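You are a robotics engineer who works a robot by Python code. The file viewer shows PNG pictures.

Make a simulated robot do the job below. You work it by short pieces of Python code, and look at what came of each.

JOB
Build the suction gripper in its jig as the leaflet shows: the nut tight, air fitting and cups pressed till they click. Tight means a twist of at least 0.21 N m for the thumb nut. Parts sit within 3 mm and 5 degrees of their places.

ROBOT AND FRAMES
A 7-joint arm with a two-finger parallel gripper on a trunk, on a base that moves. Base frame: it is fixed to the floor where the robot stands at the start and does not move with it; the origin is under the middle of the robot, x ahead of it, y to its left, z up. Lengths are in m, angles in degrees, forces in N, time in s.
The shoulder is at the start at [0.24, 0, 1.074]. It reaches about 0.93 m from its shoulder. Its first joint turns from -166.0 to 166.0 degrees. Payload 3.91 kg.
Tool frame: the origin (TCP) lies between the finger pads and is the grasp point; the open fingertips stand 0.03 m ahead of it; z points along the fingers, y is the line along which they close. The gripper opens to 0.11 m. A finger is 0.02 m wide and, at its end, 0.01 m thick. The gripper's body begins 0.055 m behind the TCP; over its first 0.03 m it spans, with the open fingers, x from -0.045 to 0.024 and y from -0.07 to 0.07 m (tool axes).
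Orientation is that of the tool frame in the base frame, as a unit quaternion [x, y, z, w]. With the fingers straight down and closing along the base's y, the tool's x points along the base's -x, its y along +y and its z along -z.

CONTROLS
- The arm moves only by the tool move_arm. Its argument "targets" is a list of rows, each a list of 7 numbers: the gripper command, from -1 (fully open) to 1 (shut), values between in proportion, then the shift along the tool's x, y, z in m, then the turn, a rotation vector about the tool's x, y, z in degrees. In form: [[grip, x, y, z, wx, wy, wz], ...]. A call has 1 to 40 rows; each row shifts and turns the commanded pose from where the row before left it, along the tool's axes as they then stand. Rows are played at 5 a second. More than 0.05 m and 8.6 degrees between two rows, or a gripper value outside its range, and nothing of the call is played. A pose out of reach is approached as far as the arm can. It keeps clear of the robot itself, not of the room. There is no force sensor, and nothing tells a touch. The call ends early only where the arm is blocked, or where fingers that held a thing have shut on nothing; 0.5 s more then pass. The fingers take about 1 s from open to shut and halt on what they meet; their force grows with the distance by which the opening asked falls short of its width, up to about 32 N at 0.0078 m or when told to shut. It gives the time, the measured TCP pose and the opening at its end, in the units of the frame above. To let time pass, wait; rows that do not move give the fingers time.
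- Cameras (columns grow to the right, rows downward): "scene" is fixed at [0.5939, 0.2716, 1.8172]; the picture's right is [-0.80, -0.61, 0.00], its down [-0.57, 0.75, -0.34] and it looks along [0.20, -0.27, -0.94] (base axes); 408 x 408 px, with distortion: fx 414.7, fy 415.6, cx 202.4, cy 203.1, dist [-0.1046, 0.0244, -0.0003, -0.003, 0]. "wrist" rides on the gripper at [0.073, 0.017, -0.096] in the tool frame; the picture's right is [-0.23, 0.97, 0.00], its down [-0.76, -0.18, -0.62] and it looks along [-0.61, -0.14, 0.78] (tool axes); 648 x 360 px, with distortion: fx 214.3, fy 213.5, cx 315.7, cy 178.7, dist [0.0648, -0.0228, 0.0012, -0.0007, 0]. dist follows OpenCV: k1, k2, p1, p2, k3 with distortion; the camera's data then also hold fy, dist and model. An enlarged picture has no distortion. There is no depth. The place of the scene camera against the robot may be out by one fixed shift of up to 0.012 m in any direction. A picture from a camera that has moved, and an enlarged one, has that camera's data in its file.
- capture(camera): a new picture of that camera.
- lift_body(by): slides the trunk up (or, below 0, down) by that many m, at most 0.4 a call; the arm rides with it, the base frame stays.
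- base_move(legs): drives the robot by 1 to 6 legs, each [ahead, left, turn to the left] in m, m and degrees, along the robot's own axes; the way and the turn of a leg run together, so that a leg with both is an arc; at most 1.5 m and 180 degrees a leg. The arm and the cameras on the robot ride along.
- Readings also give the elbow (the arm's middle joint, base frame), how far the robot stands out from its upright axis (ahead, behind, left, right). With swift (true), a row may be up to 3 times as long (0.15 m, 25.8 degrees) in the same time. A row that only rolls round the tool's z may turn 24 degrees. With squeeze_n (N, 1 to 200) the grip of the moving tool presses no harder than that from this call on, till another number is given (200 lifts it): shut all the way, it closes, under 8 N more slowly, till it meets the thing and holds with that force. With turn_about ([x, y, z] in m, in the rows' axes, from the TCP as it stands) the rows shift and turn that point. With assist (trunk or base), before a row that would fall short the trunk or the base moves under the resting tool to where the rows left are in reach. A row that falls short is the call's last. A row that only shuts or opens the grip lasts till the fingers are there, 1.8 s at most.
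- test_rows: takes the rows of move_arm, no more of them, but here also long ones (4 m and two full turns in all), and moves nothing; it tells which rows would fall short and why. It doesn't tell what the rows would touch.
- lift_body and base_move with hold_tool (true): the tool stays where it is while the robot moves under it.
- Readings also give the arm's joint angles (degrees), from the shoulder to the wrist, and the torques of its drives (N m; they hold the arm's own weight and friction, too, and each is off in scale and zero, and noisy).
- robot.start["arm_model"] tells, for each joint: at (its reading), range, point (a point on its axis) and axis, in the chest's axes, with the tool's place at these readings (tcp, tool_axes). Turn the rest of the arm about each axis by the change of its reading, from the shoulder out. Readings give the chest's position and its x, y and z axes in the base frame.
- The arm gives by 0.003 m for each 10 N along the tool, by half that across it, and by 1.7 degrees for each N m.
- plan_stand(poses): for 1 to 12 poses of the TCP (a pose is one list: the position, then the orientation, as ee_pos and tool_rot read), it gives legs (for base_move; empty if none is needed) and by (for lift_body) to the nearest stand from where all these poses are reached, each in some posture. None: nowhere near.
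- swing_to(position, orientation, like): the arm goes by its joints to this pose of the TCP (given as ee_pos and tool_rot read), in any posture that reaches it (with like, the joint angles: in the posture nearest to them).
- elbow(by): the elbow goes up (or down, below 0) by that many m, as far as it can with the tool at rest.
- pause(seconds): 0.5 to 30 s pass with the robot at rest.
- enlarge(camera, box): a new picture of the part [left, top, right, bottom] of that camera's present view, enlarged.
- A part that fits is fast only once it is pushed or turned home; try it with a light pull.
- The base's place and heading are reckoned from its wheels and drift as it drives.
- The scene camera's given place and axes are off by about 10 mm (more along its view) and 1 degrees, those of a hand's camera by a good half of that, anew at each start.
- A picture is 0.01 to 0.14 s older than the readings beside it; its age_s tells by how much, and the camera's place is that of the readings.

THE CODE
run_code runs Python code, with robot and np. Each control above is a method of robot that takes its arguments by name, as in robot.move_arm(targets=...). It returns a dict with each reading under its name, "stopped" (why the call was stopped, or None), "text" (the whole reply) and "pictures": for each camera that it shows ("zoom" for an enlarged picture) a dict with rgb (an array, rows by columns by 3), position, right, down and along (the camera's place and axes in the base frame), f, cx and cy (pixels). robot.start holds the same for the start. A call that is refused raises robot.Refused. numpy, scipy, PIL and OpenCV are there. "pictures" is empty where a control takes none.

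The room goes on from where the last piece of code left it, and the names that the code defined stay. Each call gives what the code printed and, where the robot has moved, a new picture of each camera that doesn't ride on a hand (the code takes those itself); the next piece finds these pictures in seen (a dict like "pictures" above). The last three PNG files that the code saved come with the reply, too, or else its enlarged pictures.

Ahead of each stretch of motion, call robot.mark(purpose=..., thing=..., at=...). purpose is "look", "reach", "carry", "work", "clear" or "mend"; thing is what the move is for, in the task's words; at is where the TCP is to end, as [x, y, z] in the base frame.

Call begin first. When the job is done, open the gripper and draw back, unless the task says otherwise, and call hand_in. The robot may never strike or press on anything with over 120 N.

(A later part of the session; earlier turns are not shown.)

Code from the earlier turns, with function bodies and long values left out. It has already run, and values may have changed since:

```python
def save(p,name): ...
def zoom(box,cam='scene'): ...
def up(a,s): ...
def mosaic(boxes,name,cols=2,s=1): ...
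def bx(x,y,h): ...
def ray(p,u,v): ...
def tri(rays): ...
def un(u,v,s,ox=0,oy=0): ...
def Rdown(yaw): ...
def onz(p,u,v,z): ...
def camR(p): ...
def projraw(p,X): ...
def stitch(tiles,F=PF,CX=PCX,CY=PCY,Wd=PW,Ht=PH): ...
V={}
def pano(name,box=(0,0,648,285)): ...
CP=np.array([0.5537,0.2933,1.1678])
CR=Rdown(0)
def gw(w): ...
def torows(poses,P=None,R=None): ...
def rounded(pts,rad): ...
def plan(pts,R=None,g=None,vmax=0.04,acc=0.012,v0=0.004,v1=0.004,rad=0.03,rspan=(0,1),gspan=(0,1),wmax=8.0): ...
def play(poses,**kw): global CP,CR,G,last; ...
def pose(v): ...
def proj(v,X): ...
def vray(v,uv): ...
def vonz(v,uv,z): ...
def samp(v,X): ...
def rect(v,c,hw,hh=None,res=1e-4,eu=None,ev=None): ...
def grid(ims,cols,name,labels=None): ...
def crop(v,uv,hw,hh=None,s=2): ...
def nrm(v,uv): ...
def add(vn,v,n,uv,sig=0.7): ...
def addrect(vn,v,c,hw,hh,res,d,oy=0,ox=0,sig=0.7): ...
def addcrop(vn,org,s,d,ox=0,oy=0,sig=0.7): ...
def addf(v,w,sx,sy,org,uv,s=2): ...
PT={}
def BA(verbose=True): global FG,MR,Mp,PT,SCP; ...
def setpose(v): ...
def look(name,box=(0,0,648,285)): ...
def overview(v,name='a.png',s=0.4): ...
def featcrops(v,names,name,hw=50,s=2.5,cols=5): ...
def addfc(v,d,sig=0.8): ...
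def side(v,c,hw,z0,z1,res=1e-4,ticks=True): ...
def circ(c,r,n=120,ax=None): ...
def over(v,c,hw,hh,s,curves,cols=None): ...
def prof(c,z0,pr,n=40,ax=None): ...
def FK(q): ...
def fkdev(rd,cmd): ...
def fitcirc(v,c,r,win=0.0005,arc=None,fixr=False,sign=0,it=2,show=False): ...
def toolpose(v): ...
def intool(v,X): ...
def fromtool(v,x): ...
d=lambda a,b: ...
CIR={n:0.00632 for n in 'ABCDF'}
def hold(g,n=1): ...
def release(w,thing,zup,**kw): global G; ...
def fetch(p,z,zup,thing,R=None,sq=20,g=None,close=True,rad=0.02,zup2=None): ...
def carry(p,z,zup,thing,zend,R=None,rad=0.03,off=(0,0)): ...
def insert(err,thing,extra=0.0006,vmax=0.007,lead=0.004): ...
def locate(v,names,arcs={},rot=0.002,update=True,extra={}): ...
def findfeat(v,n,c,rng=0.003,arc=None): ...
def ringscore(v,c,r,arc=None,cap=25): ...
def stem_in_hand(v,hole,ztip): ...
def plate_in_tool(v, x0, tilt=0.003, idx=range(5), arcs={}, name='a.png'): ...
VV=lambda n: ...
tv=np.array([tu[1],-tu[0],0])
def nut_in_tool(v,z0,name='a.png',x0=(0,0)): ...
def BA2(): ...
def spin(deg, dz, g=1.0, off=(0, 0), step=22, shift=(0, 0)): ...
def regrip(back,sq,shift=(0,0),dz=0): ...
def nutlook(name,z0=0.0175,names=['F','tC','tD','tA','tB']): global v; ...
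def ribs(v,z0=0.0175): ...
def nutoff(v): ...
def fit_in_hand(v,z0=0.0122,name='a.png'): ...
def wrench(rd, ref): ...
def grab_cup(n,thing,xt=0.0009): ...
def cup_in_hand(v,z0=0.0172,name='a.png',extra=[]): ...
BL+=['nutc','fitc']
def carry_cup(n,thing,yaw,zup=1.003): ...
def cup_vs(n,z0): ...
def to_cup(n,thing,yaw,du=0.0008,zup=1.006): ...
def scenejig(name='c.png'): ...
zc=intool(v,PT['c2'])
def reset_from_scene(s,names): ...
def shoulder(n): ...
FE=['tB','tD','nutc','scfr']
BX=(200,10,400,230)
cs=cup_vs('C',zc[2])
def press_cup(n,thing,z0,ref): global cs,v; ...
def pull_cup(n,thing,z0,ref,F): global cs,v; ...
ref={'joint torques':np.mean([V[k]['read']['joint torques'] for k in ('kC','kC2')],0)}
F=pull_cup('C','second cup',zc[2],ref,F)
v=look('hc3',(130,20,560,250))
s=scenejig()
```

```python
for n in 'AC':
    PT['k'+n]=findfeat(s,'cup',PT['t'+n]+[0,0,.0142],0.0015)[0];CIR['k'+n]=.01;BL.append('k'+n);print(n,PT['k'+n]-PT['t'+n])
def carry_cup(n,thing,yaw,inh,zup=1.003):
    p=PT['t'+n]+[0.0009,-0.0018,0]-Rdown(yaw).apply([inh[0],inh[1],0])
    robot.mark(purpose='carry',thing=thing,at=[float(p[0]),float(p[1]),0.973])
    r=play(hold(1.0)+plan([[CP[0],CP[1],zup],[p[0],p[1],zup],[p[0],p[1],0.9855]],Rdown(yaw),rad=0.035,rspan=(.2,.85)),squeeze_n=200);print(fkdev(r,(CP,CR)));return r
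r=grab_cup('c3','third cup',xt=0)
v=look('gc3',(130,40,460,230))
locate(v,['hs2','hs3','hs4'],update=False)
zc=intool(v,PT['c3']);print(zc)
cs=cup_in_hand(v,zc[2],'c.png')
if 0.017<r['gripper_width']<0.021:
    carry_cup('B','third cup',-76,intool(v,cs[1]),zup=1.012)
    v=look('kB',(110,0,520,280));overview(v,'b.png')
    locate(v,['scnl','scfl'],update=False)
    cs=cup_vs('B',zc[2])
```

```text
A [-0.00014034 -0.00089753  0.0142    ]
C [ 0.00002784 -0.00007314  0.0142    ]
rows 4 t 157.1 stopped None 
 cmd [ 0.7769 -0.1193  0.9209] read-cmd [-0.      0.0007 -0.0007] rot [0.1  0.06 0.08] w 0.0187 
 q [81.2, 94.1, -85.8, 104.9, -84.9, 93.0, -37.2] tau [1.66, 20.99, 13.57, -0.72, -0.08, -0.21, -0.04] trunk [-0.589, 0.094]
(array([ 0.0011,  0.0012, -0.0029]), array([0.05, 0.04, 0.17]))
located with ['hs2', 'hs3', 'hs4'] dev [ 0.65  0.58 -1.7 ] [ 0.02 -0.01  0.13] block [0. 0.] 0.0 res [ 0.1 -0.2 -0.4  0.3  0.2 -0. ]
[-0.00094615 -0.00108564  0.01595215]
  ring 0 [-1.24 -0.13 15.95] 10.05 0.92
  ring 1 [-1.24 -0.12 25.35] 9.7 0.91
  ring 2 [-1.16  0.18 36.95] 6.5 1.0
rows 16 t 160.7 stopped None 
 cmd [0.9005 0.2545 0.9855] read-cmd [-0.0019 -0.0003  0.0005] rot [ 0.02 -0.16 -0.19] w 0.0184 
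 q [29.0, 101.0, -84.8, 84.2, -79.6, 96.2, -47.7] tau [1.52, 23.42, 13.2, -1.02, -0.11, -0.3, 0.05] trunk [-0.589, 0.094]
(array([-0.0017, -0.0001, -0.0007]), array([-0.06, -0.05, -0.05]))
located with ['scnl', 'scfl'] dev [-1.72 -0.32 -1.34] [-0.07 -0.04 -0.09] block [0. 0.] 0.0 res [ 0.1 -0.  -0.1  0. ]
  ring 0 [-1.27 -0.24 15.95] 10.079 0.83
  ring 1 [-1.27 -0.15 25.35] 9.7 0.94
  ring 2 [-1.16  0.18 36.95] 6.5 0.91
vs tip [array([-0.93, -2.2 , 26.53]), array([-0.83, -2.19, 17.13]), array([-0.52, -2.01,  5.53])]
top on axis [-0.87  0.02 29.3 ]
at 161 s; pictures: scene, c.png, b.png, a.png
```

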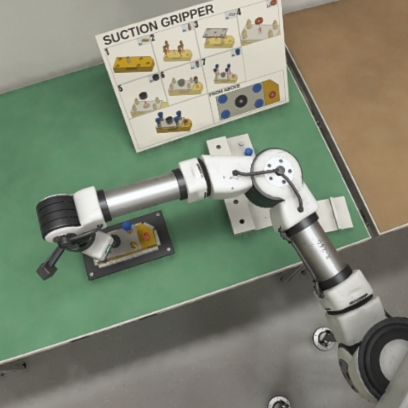

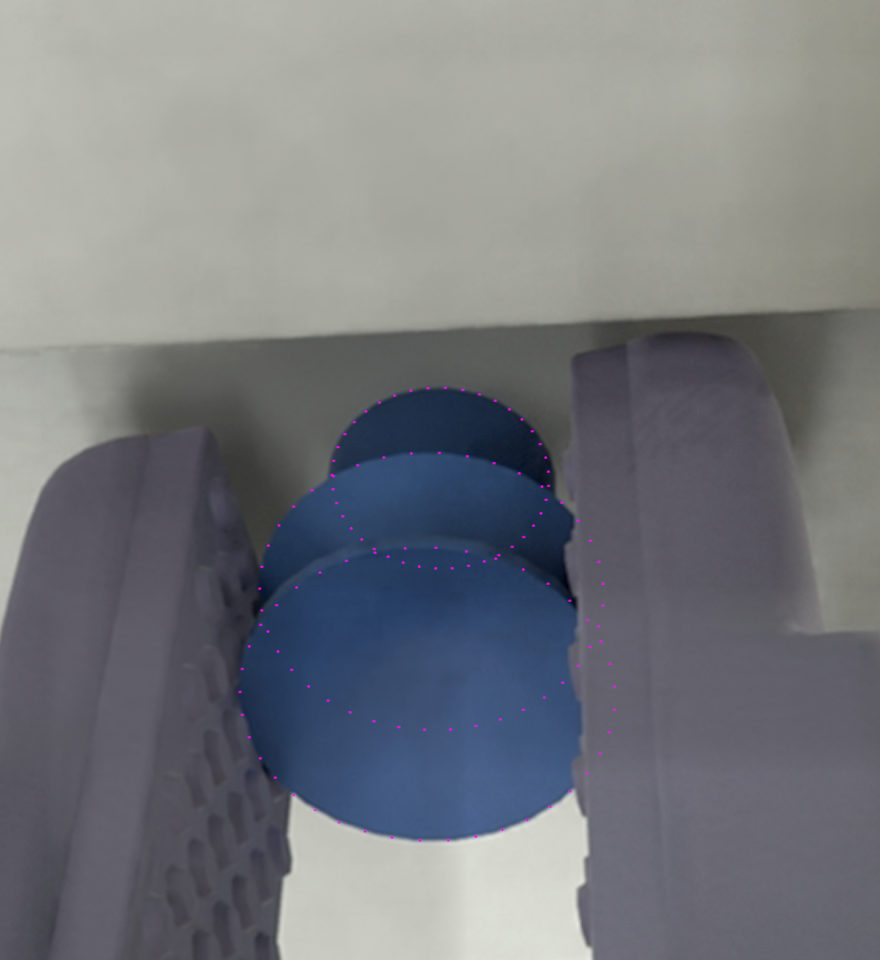

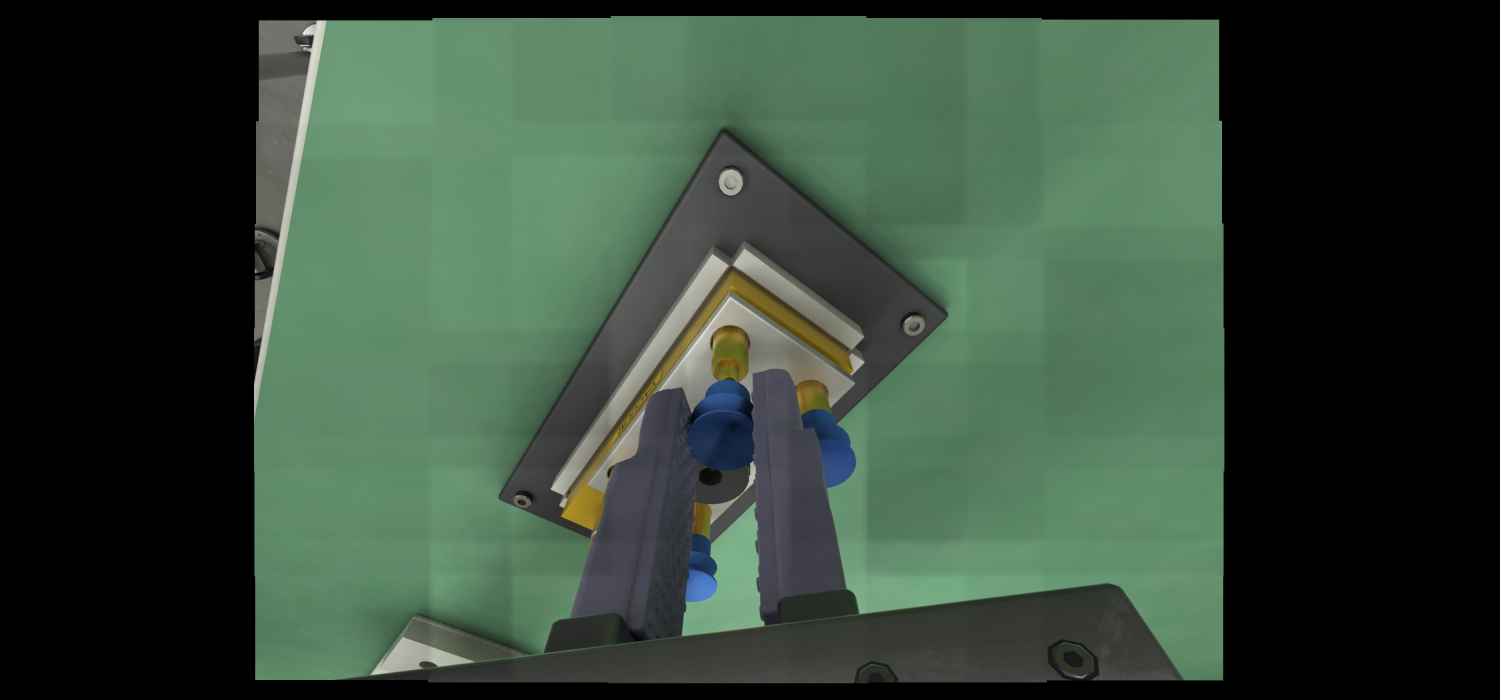

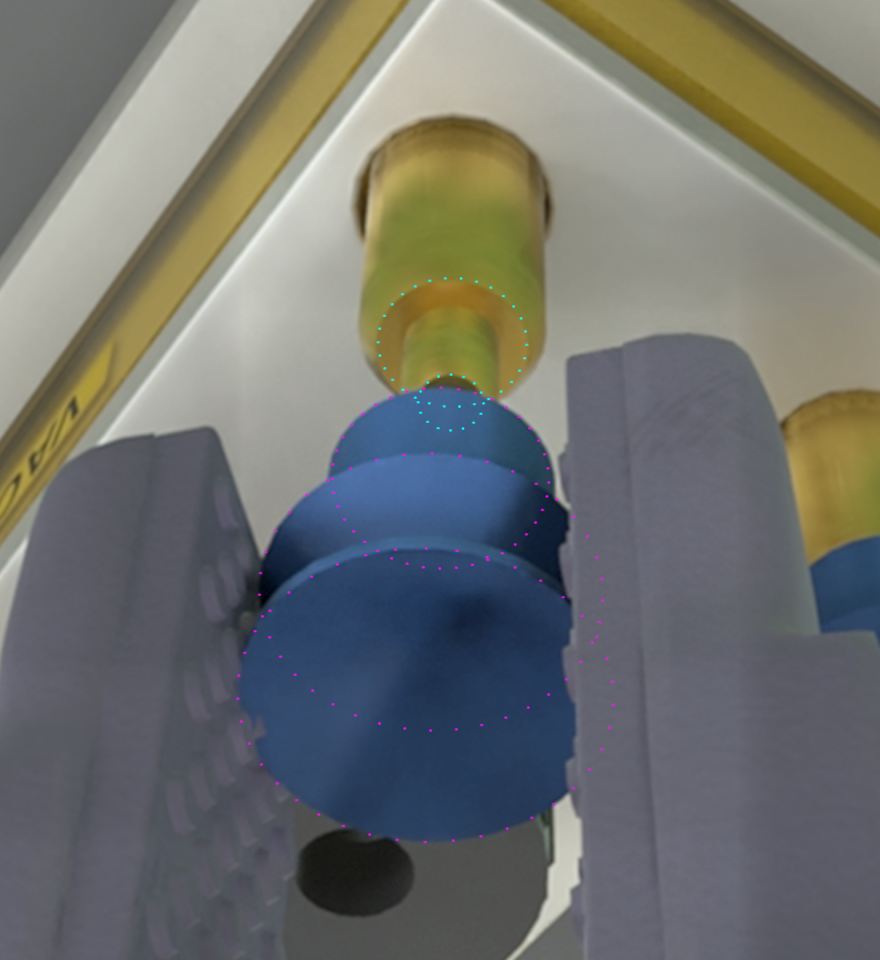

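```python
FE=['scnl','scfl','scnr','nutc'];BX=(205,55,411,228)
locate(v,FE);cs=cup_vs('B',zc[2]-.0002);e=cs[2]-PT['tB'];shoulder('B')
tg=CP-[e[0]*.8,e[1]*.8,e[2]-0.0015]
robot.mark(purpose='carry',thing='third cup',at=[float(tg[0]),float(tg[1]),0.972])
r=play([(1.0,CP+(tg-CP)*[.7,.7,.5],CR),(1.0,tg,CR)]);print(fkdev(r,(CP,CR)))
v=look('kB2',BX);locate(v,FE);cs=cup_vs('B',zc[2]-.0002)
```

```text
located with ['scnl', 'scfl', 'scnr', 'nutc'] dev [-1.76 -0.4  -1.51] [-0.05 -0.09 -0.06] block [-0.02  0.09] -0.0 res [ 0.  -0.2 -0.2  0.3  0.2 -0.   0.   0. ]
  ring 0 [-1.12 -0.2  15.75] 10.059 0.82
  ring 1 [-1.15 -0.12 25.15] 9.7 0.94
  ring 2 [-1.04  0.22 36.75] 6.5 0.91
vs tip [array([-0.93, -2.2 , 26.56]), array([-0.82, -2.22, 17.16]), array([-0.5 , -2.05,  5.56])]
top on axis [-0.87  0.02 29.33]
shoulder vs tip B [-0.05 -0.13 -7.  ] 1.0
rows 2 t 161.4 stopped None 
 cmd [0.9009 0.2562 0.9814] read-cmd [-0.0017  0.001   0.0002] rot [ 0.    0.   -0.19] w 0.0184 
 q [28.7, 100.7, -85.1, 84.1, -79.9, 95.9, -47.5] tau [1.75, 23.7, 13.28, -2.31, -0.08, -0.23, 0.08] trunk [-0.589, 0.094]
(array([-0.0013,  0.0004, -0.0007]), array([-0.07, -0.07, -0.14]))
located with ['scnl', 'scfl', 'scnr', 'nutc'] dev [-1.67  0.57 -1.43] [-0.06 -0.06 -0.04] block [-0.02  0.04] -0.0 res [-0.1  0.   0.  -0.1  0.1  0.   0.   0. ]
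  ring 0 [-1.07 -0.16 15.75] 10.067 0.91
  ring 1 [-1.11 -0.12 25.15] 9.7 0.94
  ring 2 [-0.97  0.2  36.75] 6.5 1.0
vs tip [array([-0.39,  0.42, 22.58]), array([-0.33,  0.39, 13.18]), array([-0.04,  0.58,  1.58])]
top on axis [-0.4   0.01 22.06]
at 161 s; pictures: scene, a.png
```

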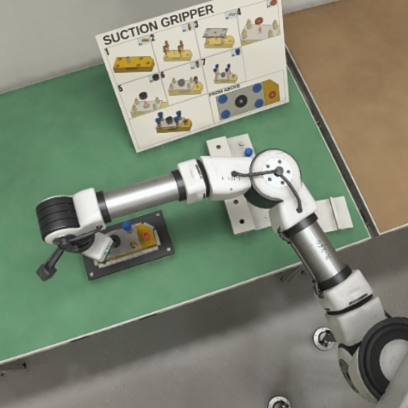

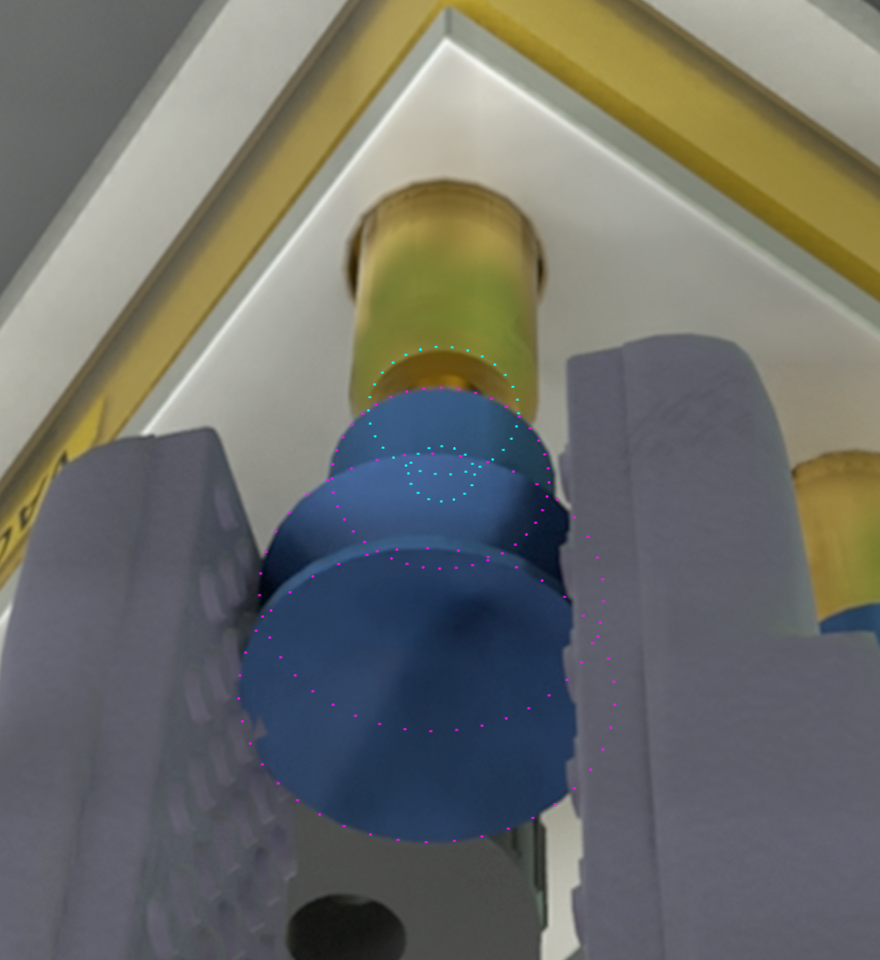

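```python
def top_on_axis(n):
    o,d=vray(v,proj(v,cs[0]));t=((PT['t'+n]-o)[:2]@d[:2])/(d[:2]@d[:2]);return (o+t*d-PT['t'+n])[2]
ref={'joint torques':np.mean([V[k]['read']['joint torques'] for k in ('kB','kB2')],0)}
BX=(195,55,420,235)
F=press_cup('B','third cup',zc[2]-.0002,ref)
if abs(top_on_axis('B')-.0142)<0.0004 and F[2]<-14: F=pull_cup('B','third cup',zc[2]-.0002,ref,F)
```

```text
rows 5 t 162.6 stopped None 
 cmd [0.9009 0.2557 0.9672] read-cmd [-0.0023  0.0006  0.0052] rot [ 0.02 -0.16 -0.19] w 0.0184 
 q [28.8, 99.9, -85.8, 84.4, -80.5, 95.1, -47.5] tau [1.04, 16.93, 6.79, -0.83, -0.27, -0.77, 0.07] trunk [-0.589, 0.094]
(array([-0.0007,  0.0005,  0.0027]), array([-0.01,  0.03, -0.13]))
force [  2.    1.6 -17.1]
located with ['scnl', 'scfl', 'scnr', 'nutc'] dev [-1.64  0.01  3.54] [-0.01 -0.02 -0.07] block [ 0.05 -0.05] 0.0 res [-0.2 -0.1  0.1  0.2  0.2  0.  -0.  -0. ]
  ring 0 [-1.17 -0.17 15.75] 10.073 0.92
  ring 1 [-1.19 -0.13 25.15] 9.7 0.94
  ring 2 [-1.09  0.07 36.75] 6.5 1.0
vs tip [array([-0.37, -0.66, 13.28]), array([-0.33, -0.68,  3.88]), array([-0.15, -0.54, -7.72])]
top on axis [-0.36  0.01 14.11]
rows 3 t 163.6 stopped None 
 cmd [0.9007 0.2555 0.9757] read-cmd [-0.0007  0.0002 -0.0028] rot [ 0.07  0.09 -0.19] w 0.0184 
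 q [28.9, 100.1, -85.6, 84.5, -80.2, 95.3, -47.5] tau [1.58, 26.77, 16.82, -1.52, -0.22, -0.43, 0.04] trunk [-0.589, 0.094]
(array([-0.0016,  0.0005, -0.0031]), array([ 0.05,  0.12, -0.07]))
force [0.7 0.5 8.1]
located with ['scnl', 'scfl', 'scnr', 'nutc'] dev [-1.33  0.13 -4.33] [ 0.03  0.12 -0.07] block [-0.19 -0.67] -0.0 res [ 0.  -0.1 -0.1  0.1  0.1  0.1  0.  -0.1]
  ring 0 [-1.21 -0.18 15.75] 10.076 0.92
  ring 1 [-1.22 -0.15 25.15] 9.7 0.94
  ring 2 [-1.12 -0.02 36.75] 6.5 1.0
vs tip [array([-0.16, -0.09, 13.93]), array([-0.15, -0.1 ,  4.53]), array([-0.08,  0.04, -7.07])]
top on axis [-0.16  0.   14.05]
at 164 s; pictures: scene, a.png
```

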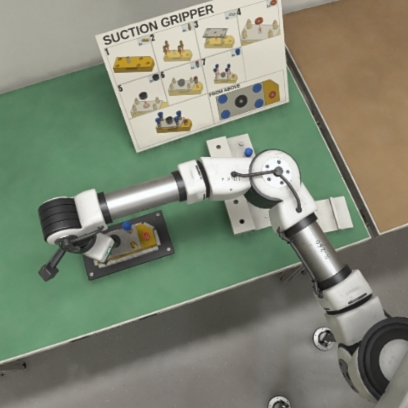

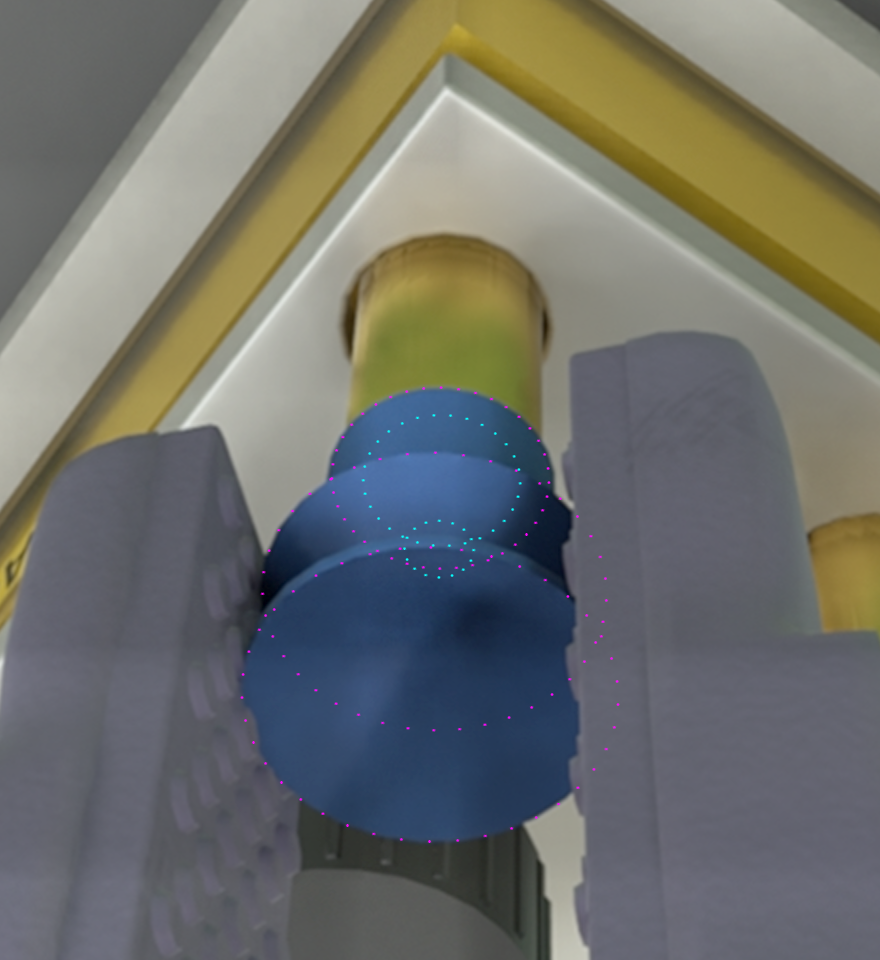

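```python
release(0.028,'third cup',1.008)
to_cup('c4','fourth cup',-74,du=0,zup=1.008)
v=look('hc4',(130,0,560,250));overview(v,'b.png')
PT['hs5']=findfeat(V['hc3'],'hs4',PT['hs4']+0.05*tv,0.001)[0];CIR['hs5']=.006
locate(v,['c4','hs3','hs4','hs5'],update=False)
print('cup in tool',intool(v,PT['c4']),'post',intool(v,PT['wpin']))
s=scenejig();reset_from_scene(s,['tD','nutc','fitc','kA','kC'])
```

```text
rows 1 t 164.3 stopped None 
 cmd [0.9007 0.2555 0.9757] read-cmd [-0.0015  0.0011  0.001 ] rot [-0.14 -0.18  0.06] w 0.0287 
 q [28.8, 100.3, -85.5, 84.5, -80.3, 95.4, -47.6] tau [1.65, 24.14, 13.3, -1.12, 0.03, -0.17, -0.01] trunk [-0.589, 0.094]
rows 15 t 167.7 stopped None 
 cmd [ 0.7877 -0.1573  0.9395] read-cmd [-0.0005 -0.0015 -0.0001] rot [-0.07 -0.09  0.01] w 0.0315 
 q [81.4, 95.7, -84.7, 98.2, -83.5, 94.4, -88.6] tau [1.79, 22.27, 13.8, -1.43, -0.07, -0.24, 0.03] trunk [-0.589, 0.094]
(array([-0.0009, -0.0008, -0.0012]), array([ 0.08,  0.03, -0.1 ]))
located with ['c4', 'hs4', 'hs5'] dev [-0.86 -0.9  -0.89] [ 0.06  0.04 -0.05] block [0. 0.] 0.0 res [ 0.3  0.1 -0.2 -0.2 -0.1  0.2]
cup in tool [0.00077732 0.0004096  0.03536068] post [-0.02316859  0.02636011  0.04443103]
tD [0.03 1.02 0.  ] 2.03 1.0
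nutc [-0.12  1.22  0.  ] 4.3 0.94
fitc [0.23 0.93 0.  ] 2.91 0.93
kA [-0.25  1.45  0.  ] 10.02 0.97
kC [0.16 1.17 0.  ] 10.0 0.95
at 168 s; pictures: scene, b.png, c.png
```

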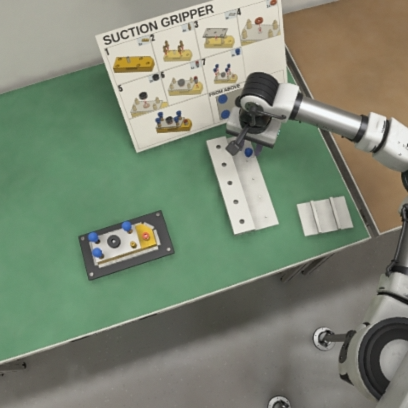

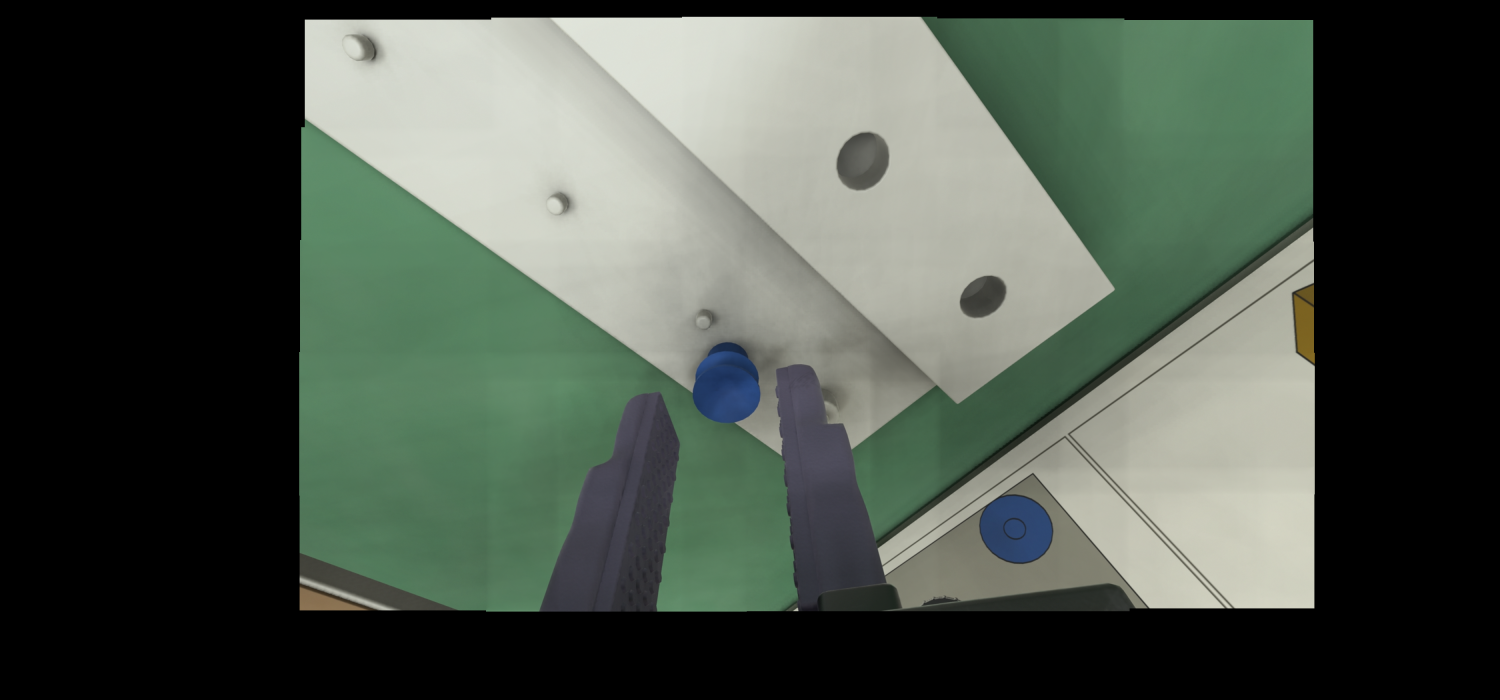

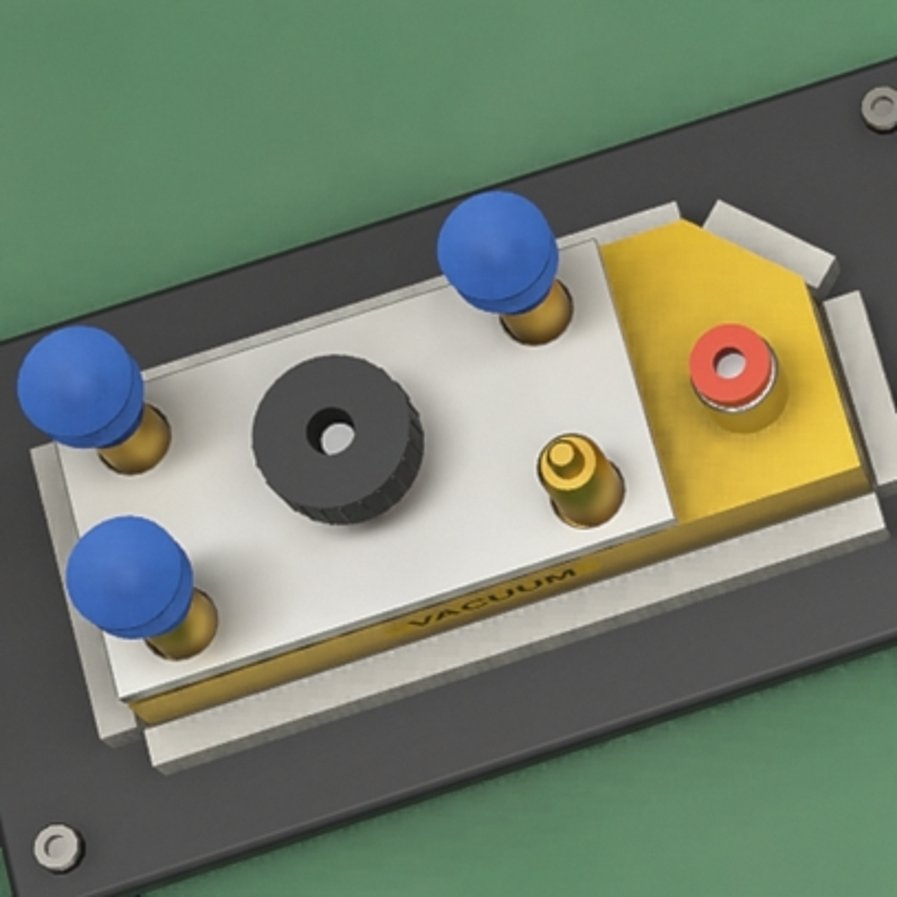

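```python
PT['kB']=findfeat(s,'cup',PT['tB']+[0,0.001,.0142],0.002)[0];CIR['kB']=.01;BL.append('kB')
r=grab_cup('c4','fourth cup',xt=0.0002)
v=look('gc4',(245,30,470,230))
locate(v,['hs4','hs5'],update=False)
zc=intool(v,PT['c4']);print(zc)
cs=cup_in_hand(v,zc[2],'c.png')
if 0.017<r['gripper_width']<0.021:
    carry_cup('D','fourth cup',-74,intool(v,cs[1])+Rdown(-74).inv().apply([-0.0003,-0.0012,0]),zup=1.010)
    v=look('kD',(130,0,560,270));overview(v,'b.png')
    locate(v,['kA','kB','nutc','scnr'],update=False)
    cs=cup_vs('D',zc[2]);shoulder('D')
```

```text
rows 4 t 169.6 stopped None 
 cmd [ 0.788  -0.1566  0.9213] read-cmd [-0.0006  0.0007  0.0012] rot [-0.07 -0.09 -0.15] w 0.019 
 q [81.2, 94.5, -86.2, 98.7, -85.0, 93.0, -88.2] tau [1.75, 22.34, 13.64, -0.8, 0.05, -0.17, 0.02] trunk [-0.589, 0.094]
(array([ 0.0007,  0.0008, -0.0007]), array([-0.01, -0.06, -0.03]))
located with ['hs4', 'hs5'] dev [ 0.13  0.22 -0.97] [-0.01 -0.05 -0.07] block [0. 0.] 0.0 res [ 0.1 -0.  -0.1  0.1]
[-0.00055235 -0.00128461  0.01710989]
  ring 0 [-0.5  -0.   17.11] 9.987 0.93
  ring 1 [-0.6  -0.03 26.51] 9.7 0.97
  ring 2 [-0.5   0.2  38.11] 6.5 1.0
rows 15 t 173.0 stopped None 
 cmd [0.8574 0.1931 0.9855] read-cmd [ 0.0003  0.0003 -0.0004] rot [-0.07 -0.09 -0.15] w 0.0184 
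 q [41.4, 104.2, -85.5, 97.1, -75.4, 92.6, -49.3] tau [2.17, 21.0, 14.02, -2.02, -0.08, -0.22, 0.0] trunk [-0.589, 0.094]
(array([-0.0006,  0.0009, -0.0016]), array([-0.04, -0.04, -0.12]))
located with ['kA', 'kB', 'nutc', 'scnr'] dev [-0.69  0.8  -1.71] [-0.01 -0.04 -0.11] block [0.06 0.04] -0.08 res [ 0.2 -0.1 -0.1  0.2 -0.1 -0.2  0.  -0. ]
  ring 0 [-0.54 -0.01 17.11] 9.952 0.92
  ring 1 [-0.65 -0.05 26.51] 9.7 0.94
  ring 2 [-0.48  0.18 38.11] 6.5 1.0
vs tip [array([ 0.53,  0.26, 25.02]), array([ 0.52,  0.14, 15.62]), array([0.7 , 0.36, 4.02])]
top on axis [ 0.53  0.01 24.69]
shoulder vs tip D [ 0.09 -0.04 -7.  ] 1.0
at 173 s; pictures: scene, c.png, b.png, a.png
```

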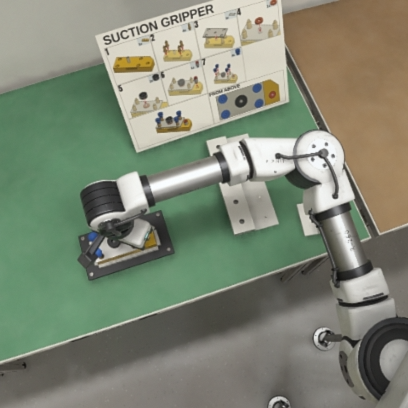

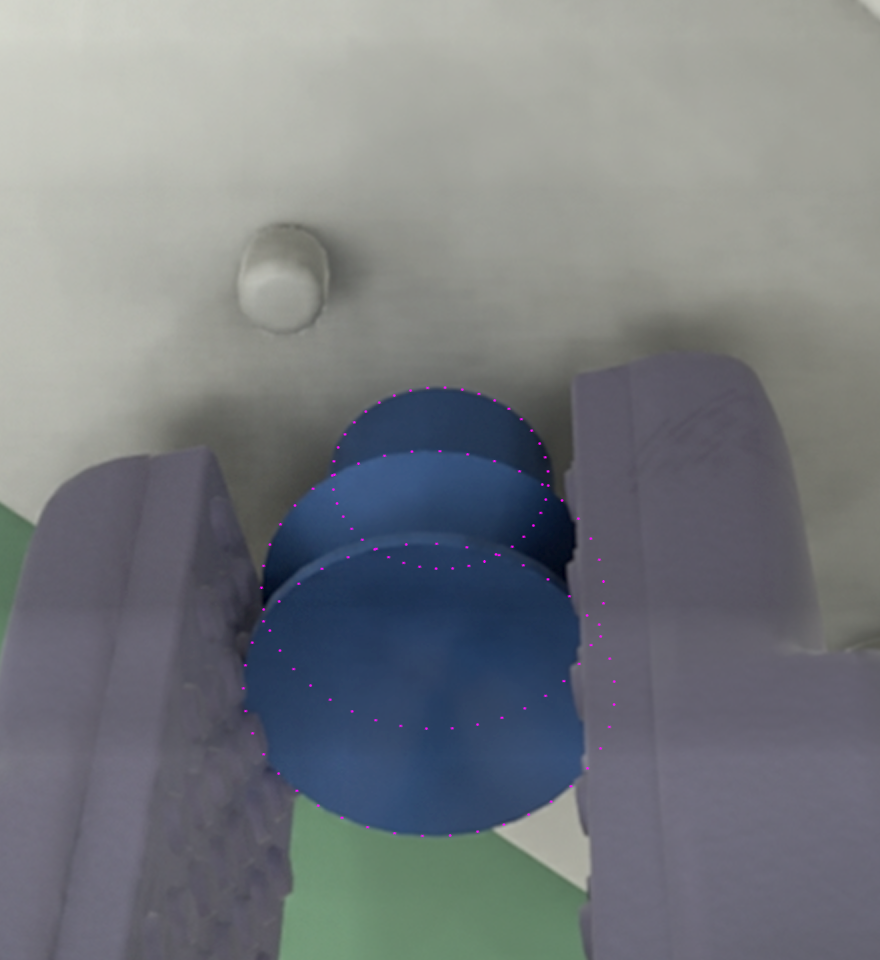

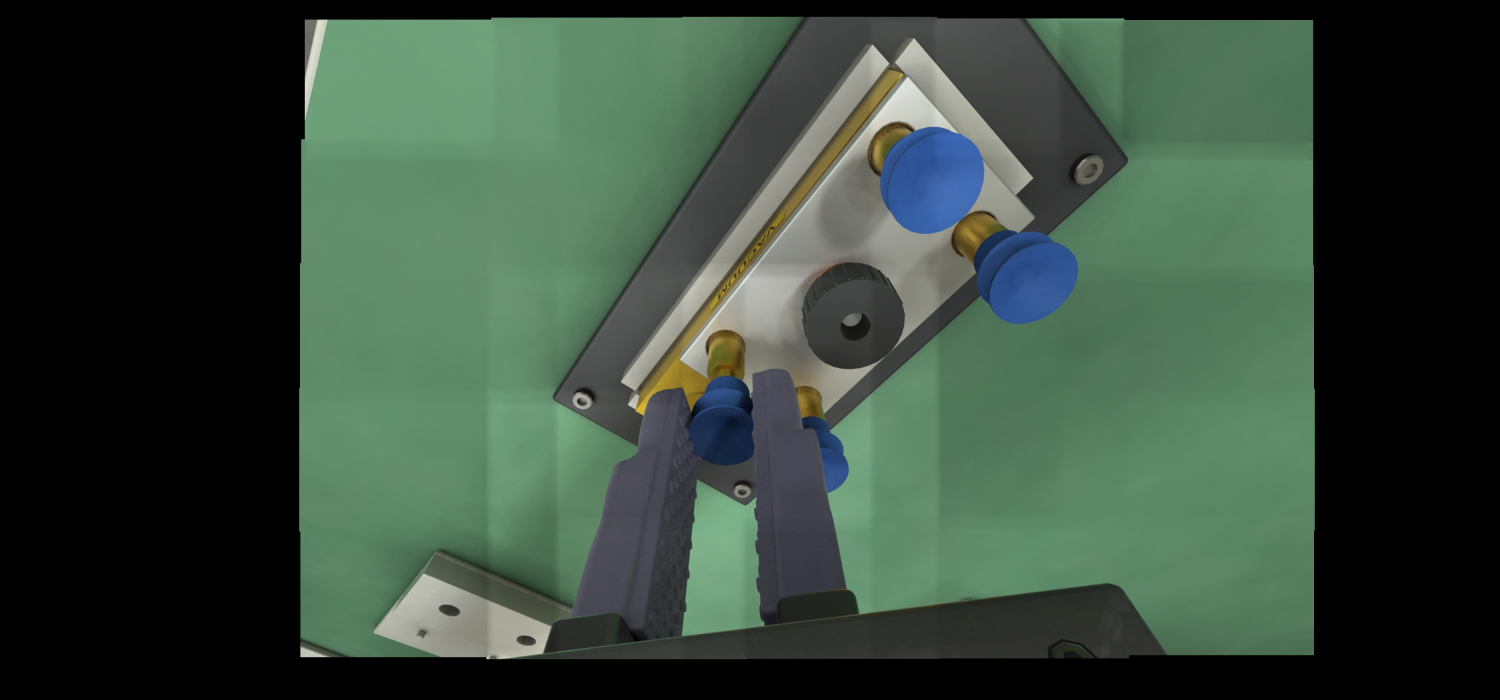

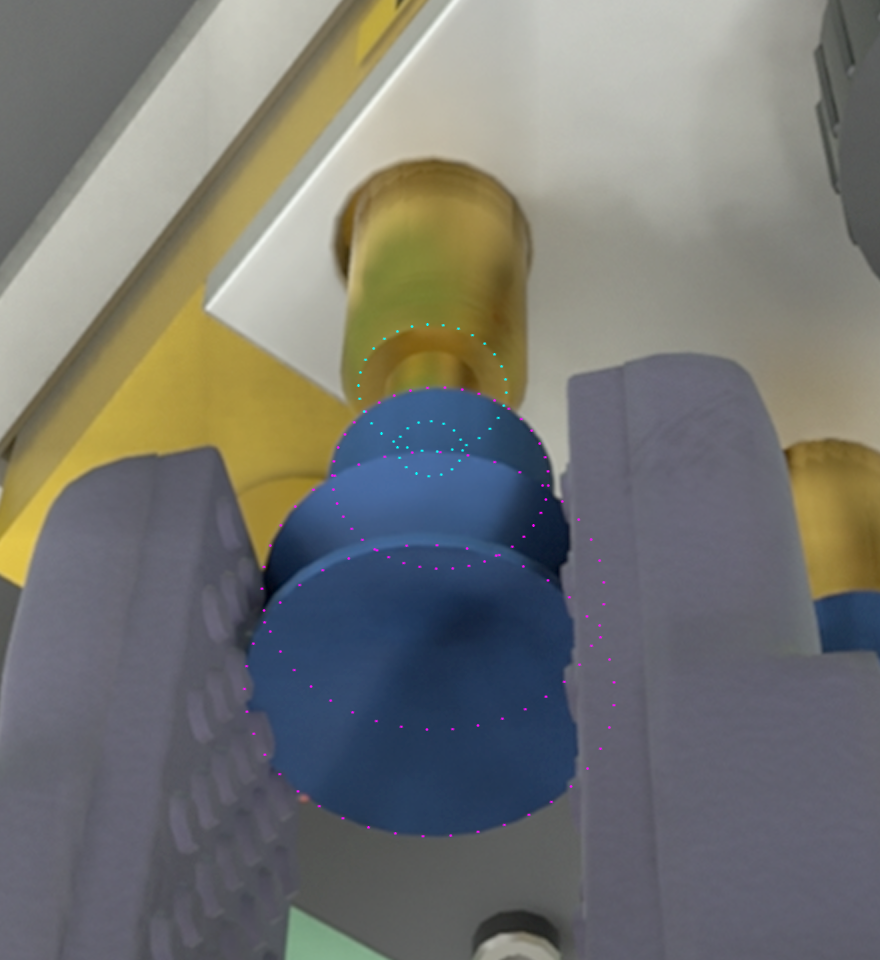

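```python
FE=['kA','kB','nutc','scnr','scfr','scfl'];BX=(215,30,520,230)
locate(v,FE);cs=cup_vs('D',zc[2])
ref=V['kD']['read']
F=press_cup('D','fourth cup',zc[2],ref)
if abs(top_on_axis('D')-.0142)<0.0004 and F[2]<-14: F=pull_cup('D','fourth cup',zc[2],ref,F)
```

```text
located with ['kA', 'kB', 'nutc', 'scnr', 'scfr', 'scfl'] dev [-0.83  0.66 -1.99] [-0.01 -0.03 -0.06] block [-0.21  0.02] -0.01 res [ 0.8  0.1 -0.1 -0.2 -0.5  0.2  0.2 -0.1  0.1 -0.2 -0.3  0. ]
  ring 0 [-0.54 -0.01 17.11] 9.953 0.92
  ring 1 [-0.65 -0.05 26.51] 9.7 0.94
  ring 2 [-0.49  0.18 38.11] 6.5 1.0
vs tip [array([ 0.59,  0.1 , 24.73]), array([ 0.59, -0.02, 15.33]), array([0.77, 0.2 , 3.73])]
top on axis [ 0.59  0.01 24.62]
rows 5 t 174.2 stopped None 
 cmd [0.8567 0.1929 0.9691] read-cmd [-0.0016  0.0017  0.0044] rot [ 0.02 -0.16 -0.15] w 0.0184 
 q [41.6, 103.3, -86.3, 97.8, -76.4, 91.6, -49.0] tau [1.18, 14.9, 5.41, -0.42, 0.28, -0.37, 0.07] trunk [-0.589, 0.094]
(array([0.    , 0.0008, 0.0032]), array([ 0.1 , -0.16, -0.17]))
force [ -0.8   1.4 -20.9]
located with ['kA', 'kB', 'nutc', 'scnr', 'scfr', 'scfl'] dev [-0.97  0.5   3.74] [ 0.13 -0.15 -0.05] block [ 0.01 -0.1 ] 0.02 res [ 0.7  0.1 -0.1 -0.3 -0.6  0.4  0.2  0.   0.2 -0.3 -0.3  0. ]
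  ring 0 [-0.53  0.   17.11] 9.954 0.91
  ring 1 [-0.66 -0.04 26.51] 9.7 0.94
  ring 2 [-0.51  0.16 38.11] 6.5 1.0
vs tip [array([-0.18, -0.06, 14.03]), array([-0.16, -0.17,  4.63]), array([ 0.02,  0.05, -6.97])]
top on axis [-0.18 -0.   14.1 ]
rows 3 t 175.3 stopped None 
 cmd [0.8568 0.1928 0.9787] read-cmd [-0.0025  0.0019 -0.0003] rot [ 0.09 -0.07 -0.15] w 0.0184 
 q [41.6, 103.7, -85.9, 97.6, -75.9, 92.1, -49.1] tau [1.81, 21.83, 13.83, -1.61, -0.15, -0.25, 0.07] trunk [-0.589, 0.094]
(array([-0.0007,  0.0007, -0.0011]), array([ 0.02, -0.05, -0.16]))
force [0.2 0.1 0.1]
located with ['kA', 'kB', 'nutc', 'scnr', 'scfr', 'scfl'] dev [-1.24  0.66 -1.29] [ 0.05 -0.03 -0.05] block [-0.11 -0.21] 0.01 res [ 0.8  0.2 -0.1 -0.3 -0.5  0.3  0.2  0.   0.2 -0.4 -0.3  0. ]
  ring 0 [-0.55 -0.02 17.11] 9.97 0.91
  ring 1 [-0.66 -0.04 26.51] 9.7 0.94
  ring 2 [-0.46  0.15 38.11] 6.5 0.72
vs tip [array([-0.29,  0.1 , 18.67]), array([-0.28, -0.01,  9.27]), array([-0.14,  0.25, -2.33])]
top on axis [-0.29 -0.   18.54]
at 175 s; pictures: scene, a.png
```

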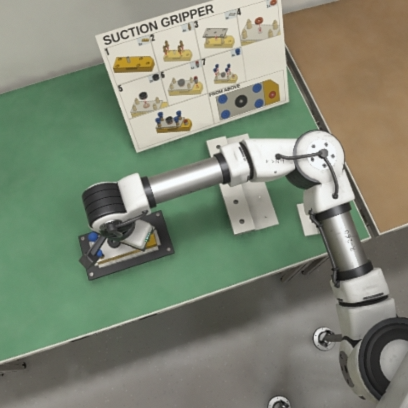

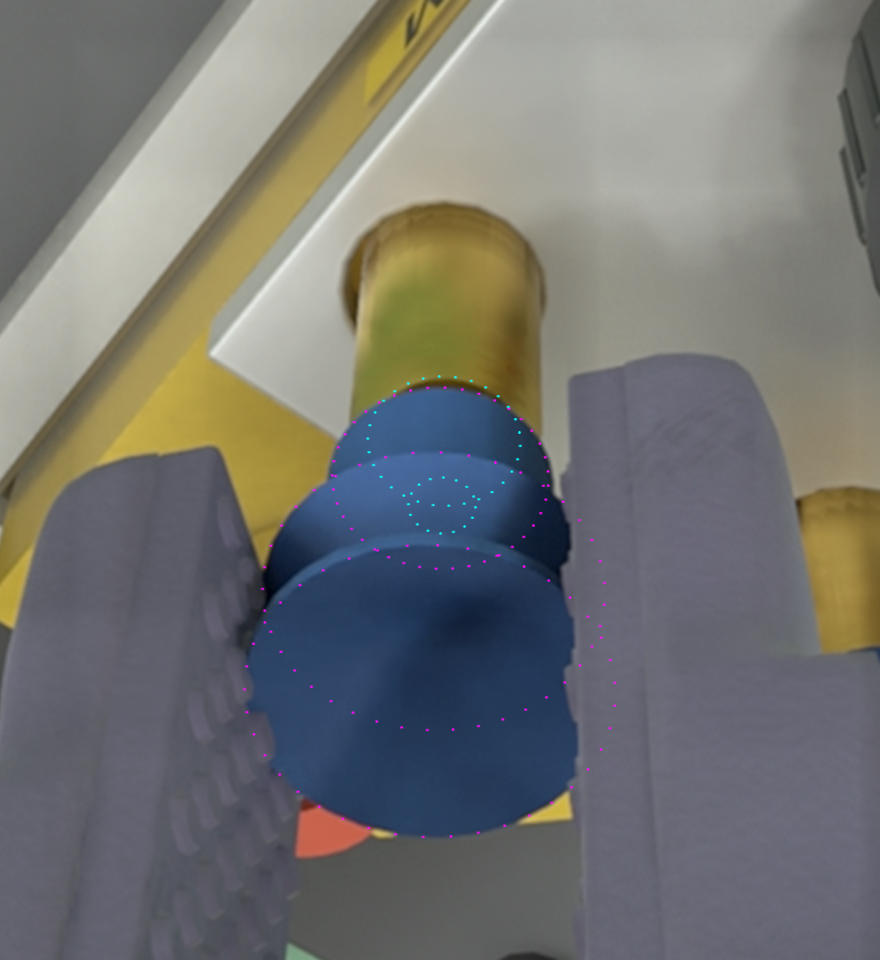

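```python
robot.mark(purpose='mend',thing='fourth cup',at=(CP+[0,0,.006]).tolist())
r=play([(1.0,CP+[0,0,dz],CR) for dz in (0.003,0.006)]);print(fkdev(r,(CP,CR)))
v=look('kD2',BX);locate(v,FE);cs=cup_vs('D',zc[2]);shoulder('D')
```

```text
rows 2 t 175.9 stopped None 
 cmd [0.8568 0.1928 0.9847] read-cmd [ 0.0001  0.0002 -0.0009] rot [ 0.    0.   -0.15] w 0.0184 
 q [41.6, 104.1, -85.5, 97.3, -75.4, 92.5, -49.3] tau [1.34, 22.06, 13.81, -2.09, 0.06, -0.1, -0.02] trunk [-0.589, 0.094]
(array([-0.0007,  0.0005, -0.0017]), array([ 0.06,  0.  , -0.13]))
located with ['kA', 'kB', 'nutc', 'scnr', 'scfr', 'scfl'] dev [-0.89  0.45 -1.62] [ 0.08 -0.02 -0.04] block [ 0.01 -0.04] -0.01 res [ 0.8  0.2 -0.2 -0.3 -0.4  0.3  0.2 -0.1  0.2 -0.2 -0.3  0. ]
  ring 0 [-0.56 -0.01 17.11] 9.971 0.88
  ring 1 [-0.66 -0.05 26.51] 9.7 0.94
  ring 2 [-0.5   0.11 38.11] 6.5 1.0
vs tip [array([ 0.05, -0.07, 24.34]), array([ 0.04, -0.17, 14.94]), array([0.15, 0.05, 3.34])]
top on axis [ 0.04  0.   24.43]
shoulder vs tip D [ 0.1  -0.04 -7.  ] 1.0
at 176 s; pictures: scene, a.png
```

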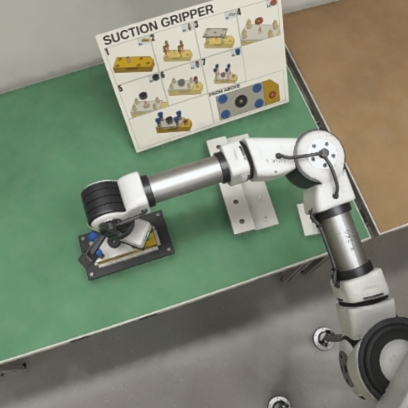

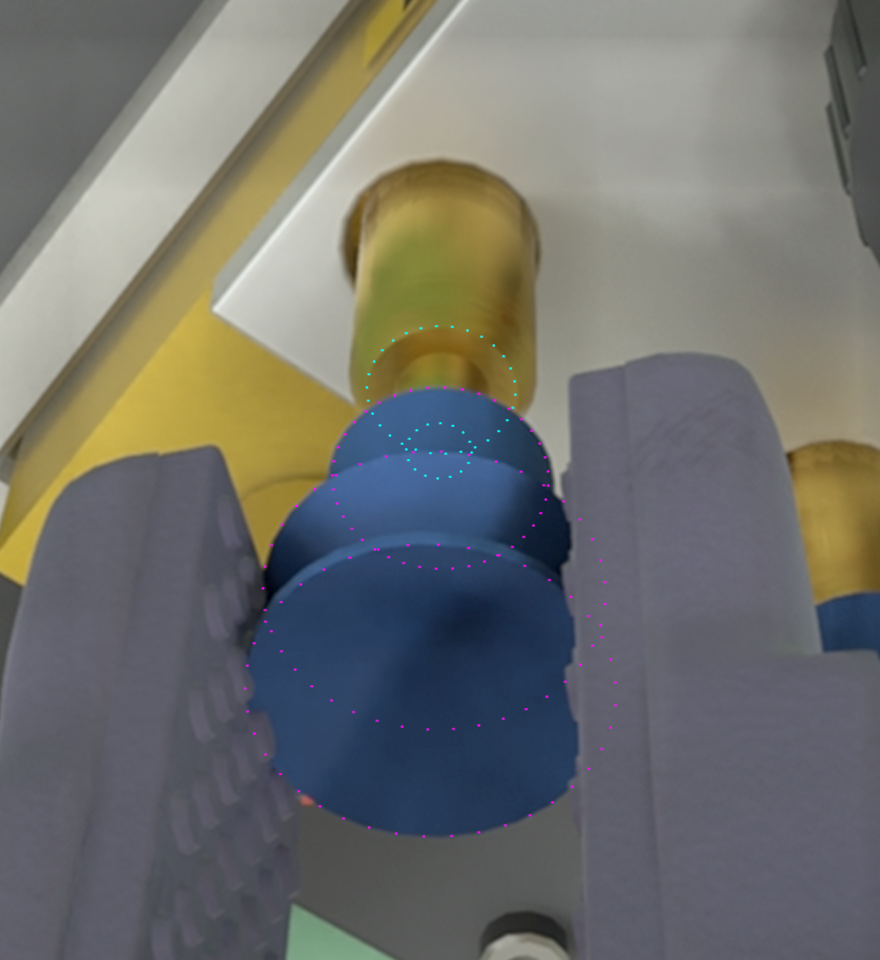

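```python
ref={'joint torques':np.mean([V[k]['read']['joint torques'] for k in ('kD','kD2','kD_u')],0)}
e=cs[2]-PT['tD'];h=e[2]+0.007;Zs=CP[2]-h
robot.mark(purpose='work',thing='fourth cup',at=[float(CP[0]),float(CP[1]),float(Zs)])
r=play([(1.0,CP-[0,0,dz],CR) for dz in (.003,.0062,.009,h+.0015,h+.004,h+.006,h+.0063)]);print(fkdev(r,(CP,CR)));F=wrench(r,ref);print('force',F)
v=look('kD_p2',BX);locate(v,FE);cs=cup_vs('D',zc[2]);print(Zs)
```

```text
rows 7 t 177.4 stopped None 
 cmd [0.8568 0.1928 0.9681] read-cmd [-0.0015  0.0018  0.0075] rot [-0.07 -0.09 -0.15] w 0.0184 
 q [41.6, 103.3, -86.4, 97.8, -76.3, 91.6, -49.0] tau [1.36, 16.19, 7.34, -0.58, 0.27, -0.41, -0.05] trunk [-0.589, 0.094]
(array([-0.0004,  0.0009,  0.0035]), array([ 0.08, -0.01, -0.19]))
force [ -0.5   1.5 -16.8]
located with ['kA', 'kB', 'nutc', 'scnr', 'scfr', 'scfl'] dev [-1.04  0.56  4.71] [ 0.09 -0.05 -0.09] block [0.05 0.06] -0.05 res [ 0.9  0.2 -0.2 -0.3 -0.5  0.4  0.3 -0.1  0.1 -0.2 -0.3 -0. ]
  ring 0 [-0.56 -0.01 17.11] 9.964 0.91
  ring 1 [-0.67 -0.05 26.51] 9.7 0.91
  ring 2 [-0.53  0.09 38.11] 6.5 1.0
vs tip [array([-0.12, -0.04, 14.03]), array([-0.12, -0.14,  4.63]), array([-0.02,  0.05, -6.97])]
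top on axis [-0.12 -0.   14.08]
0.9743971206612401
at 177 s; pictures: scene, a.png
```

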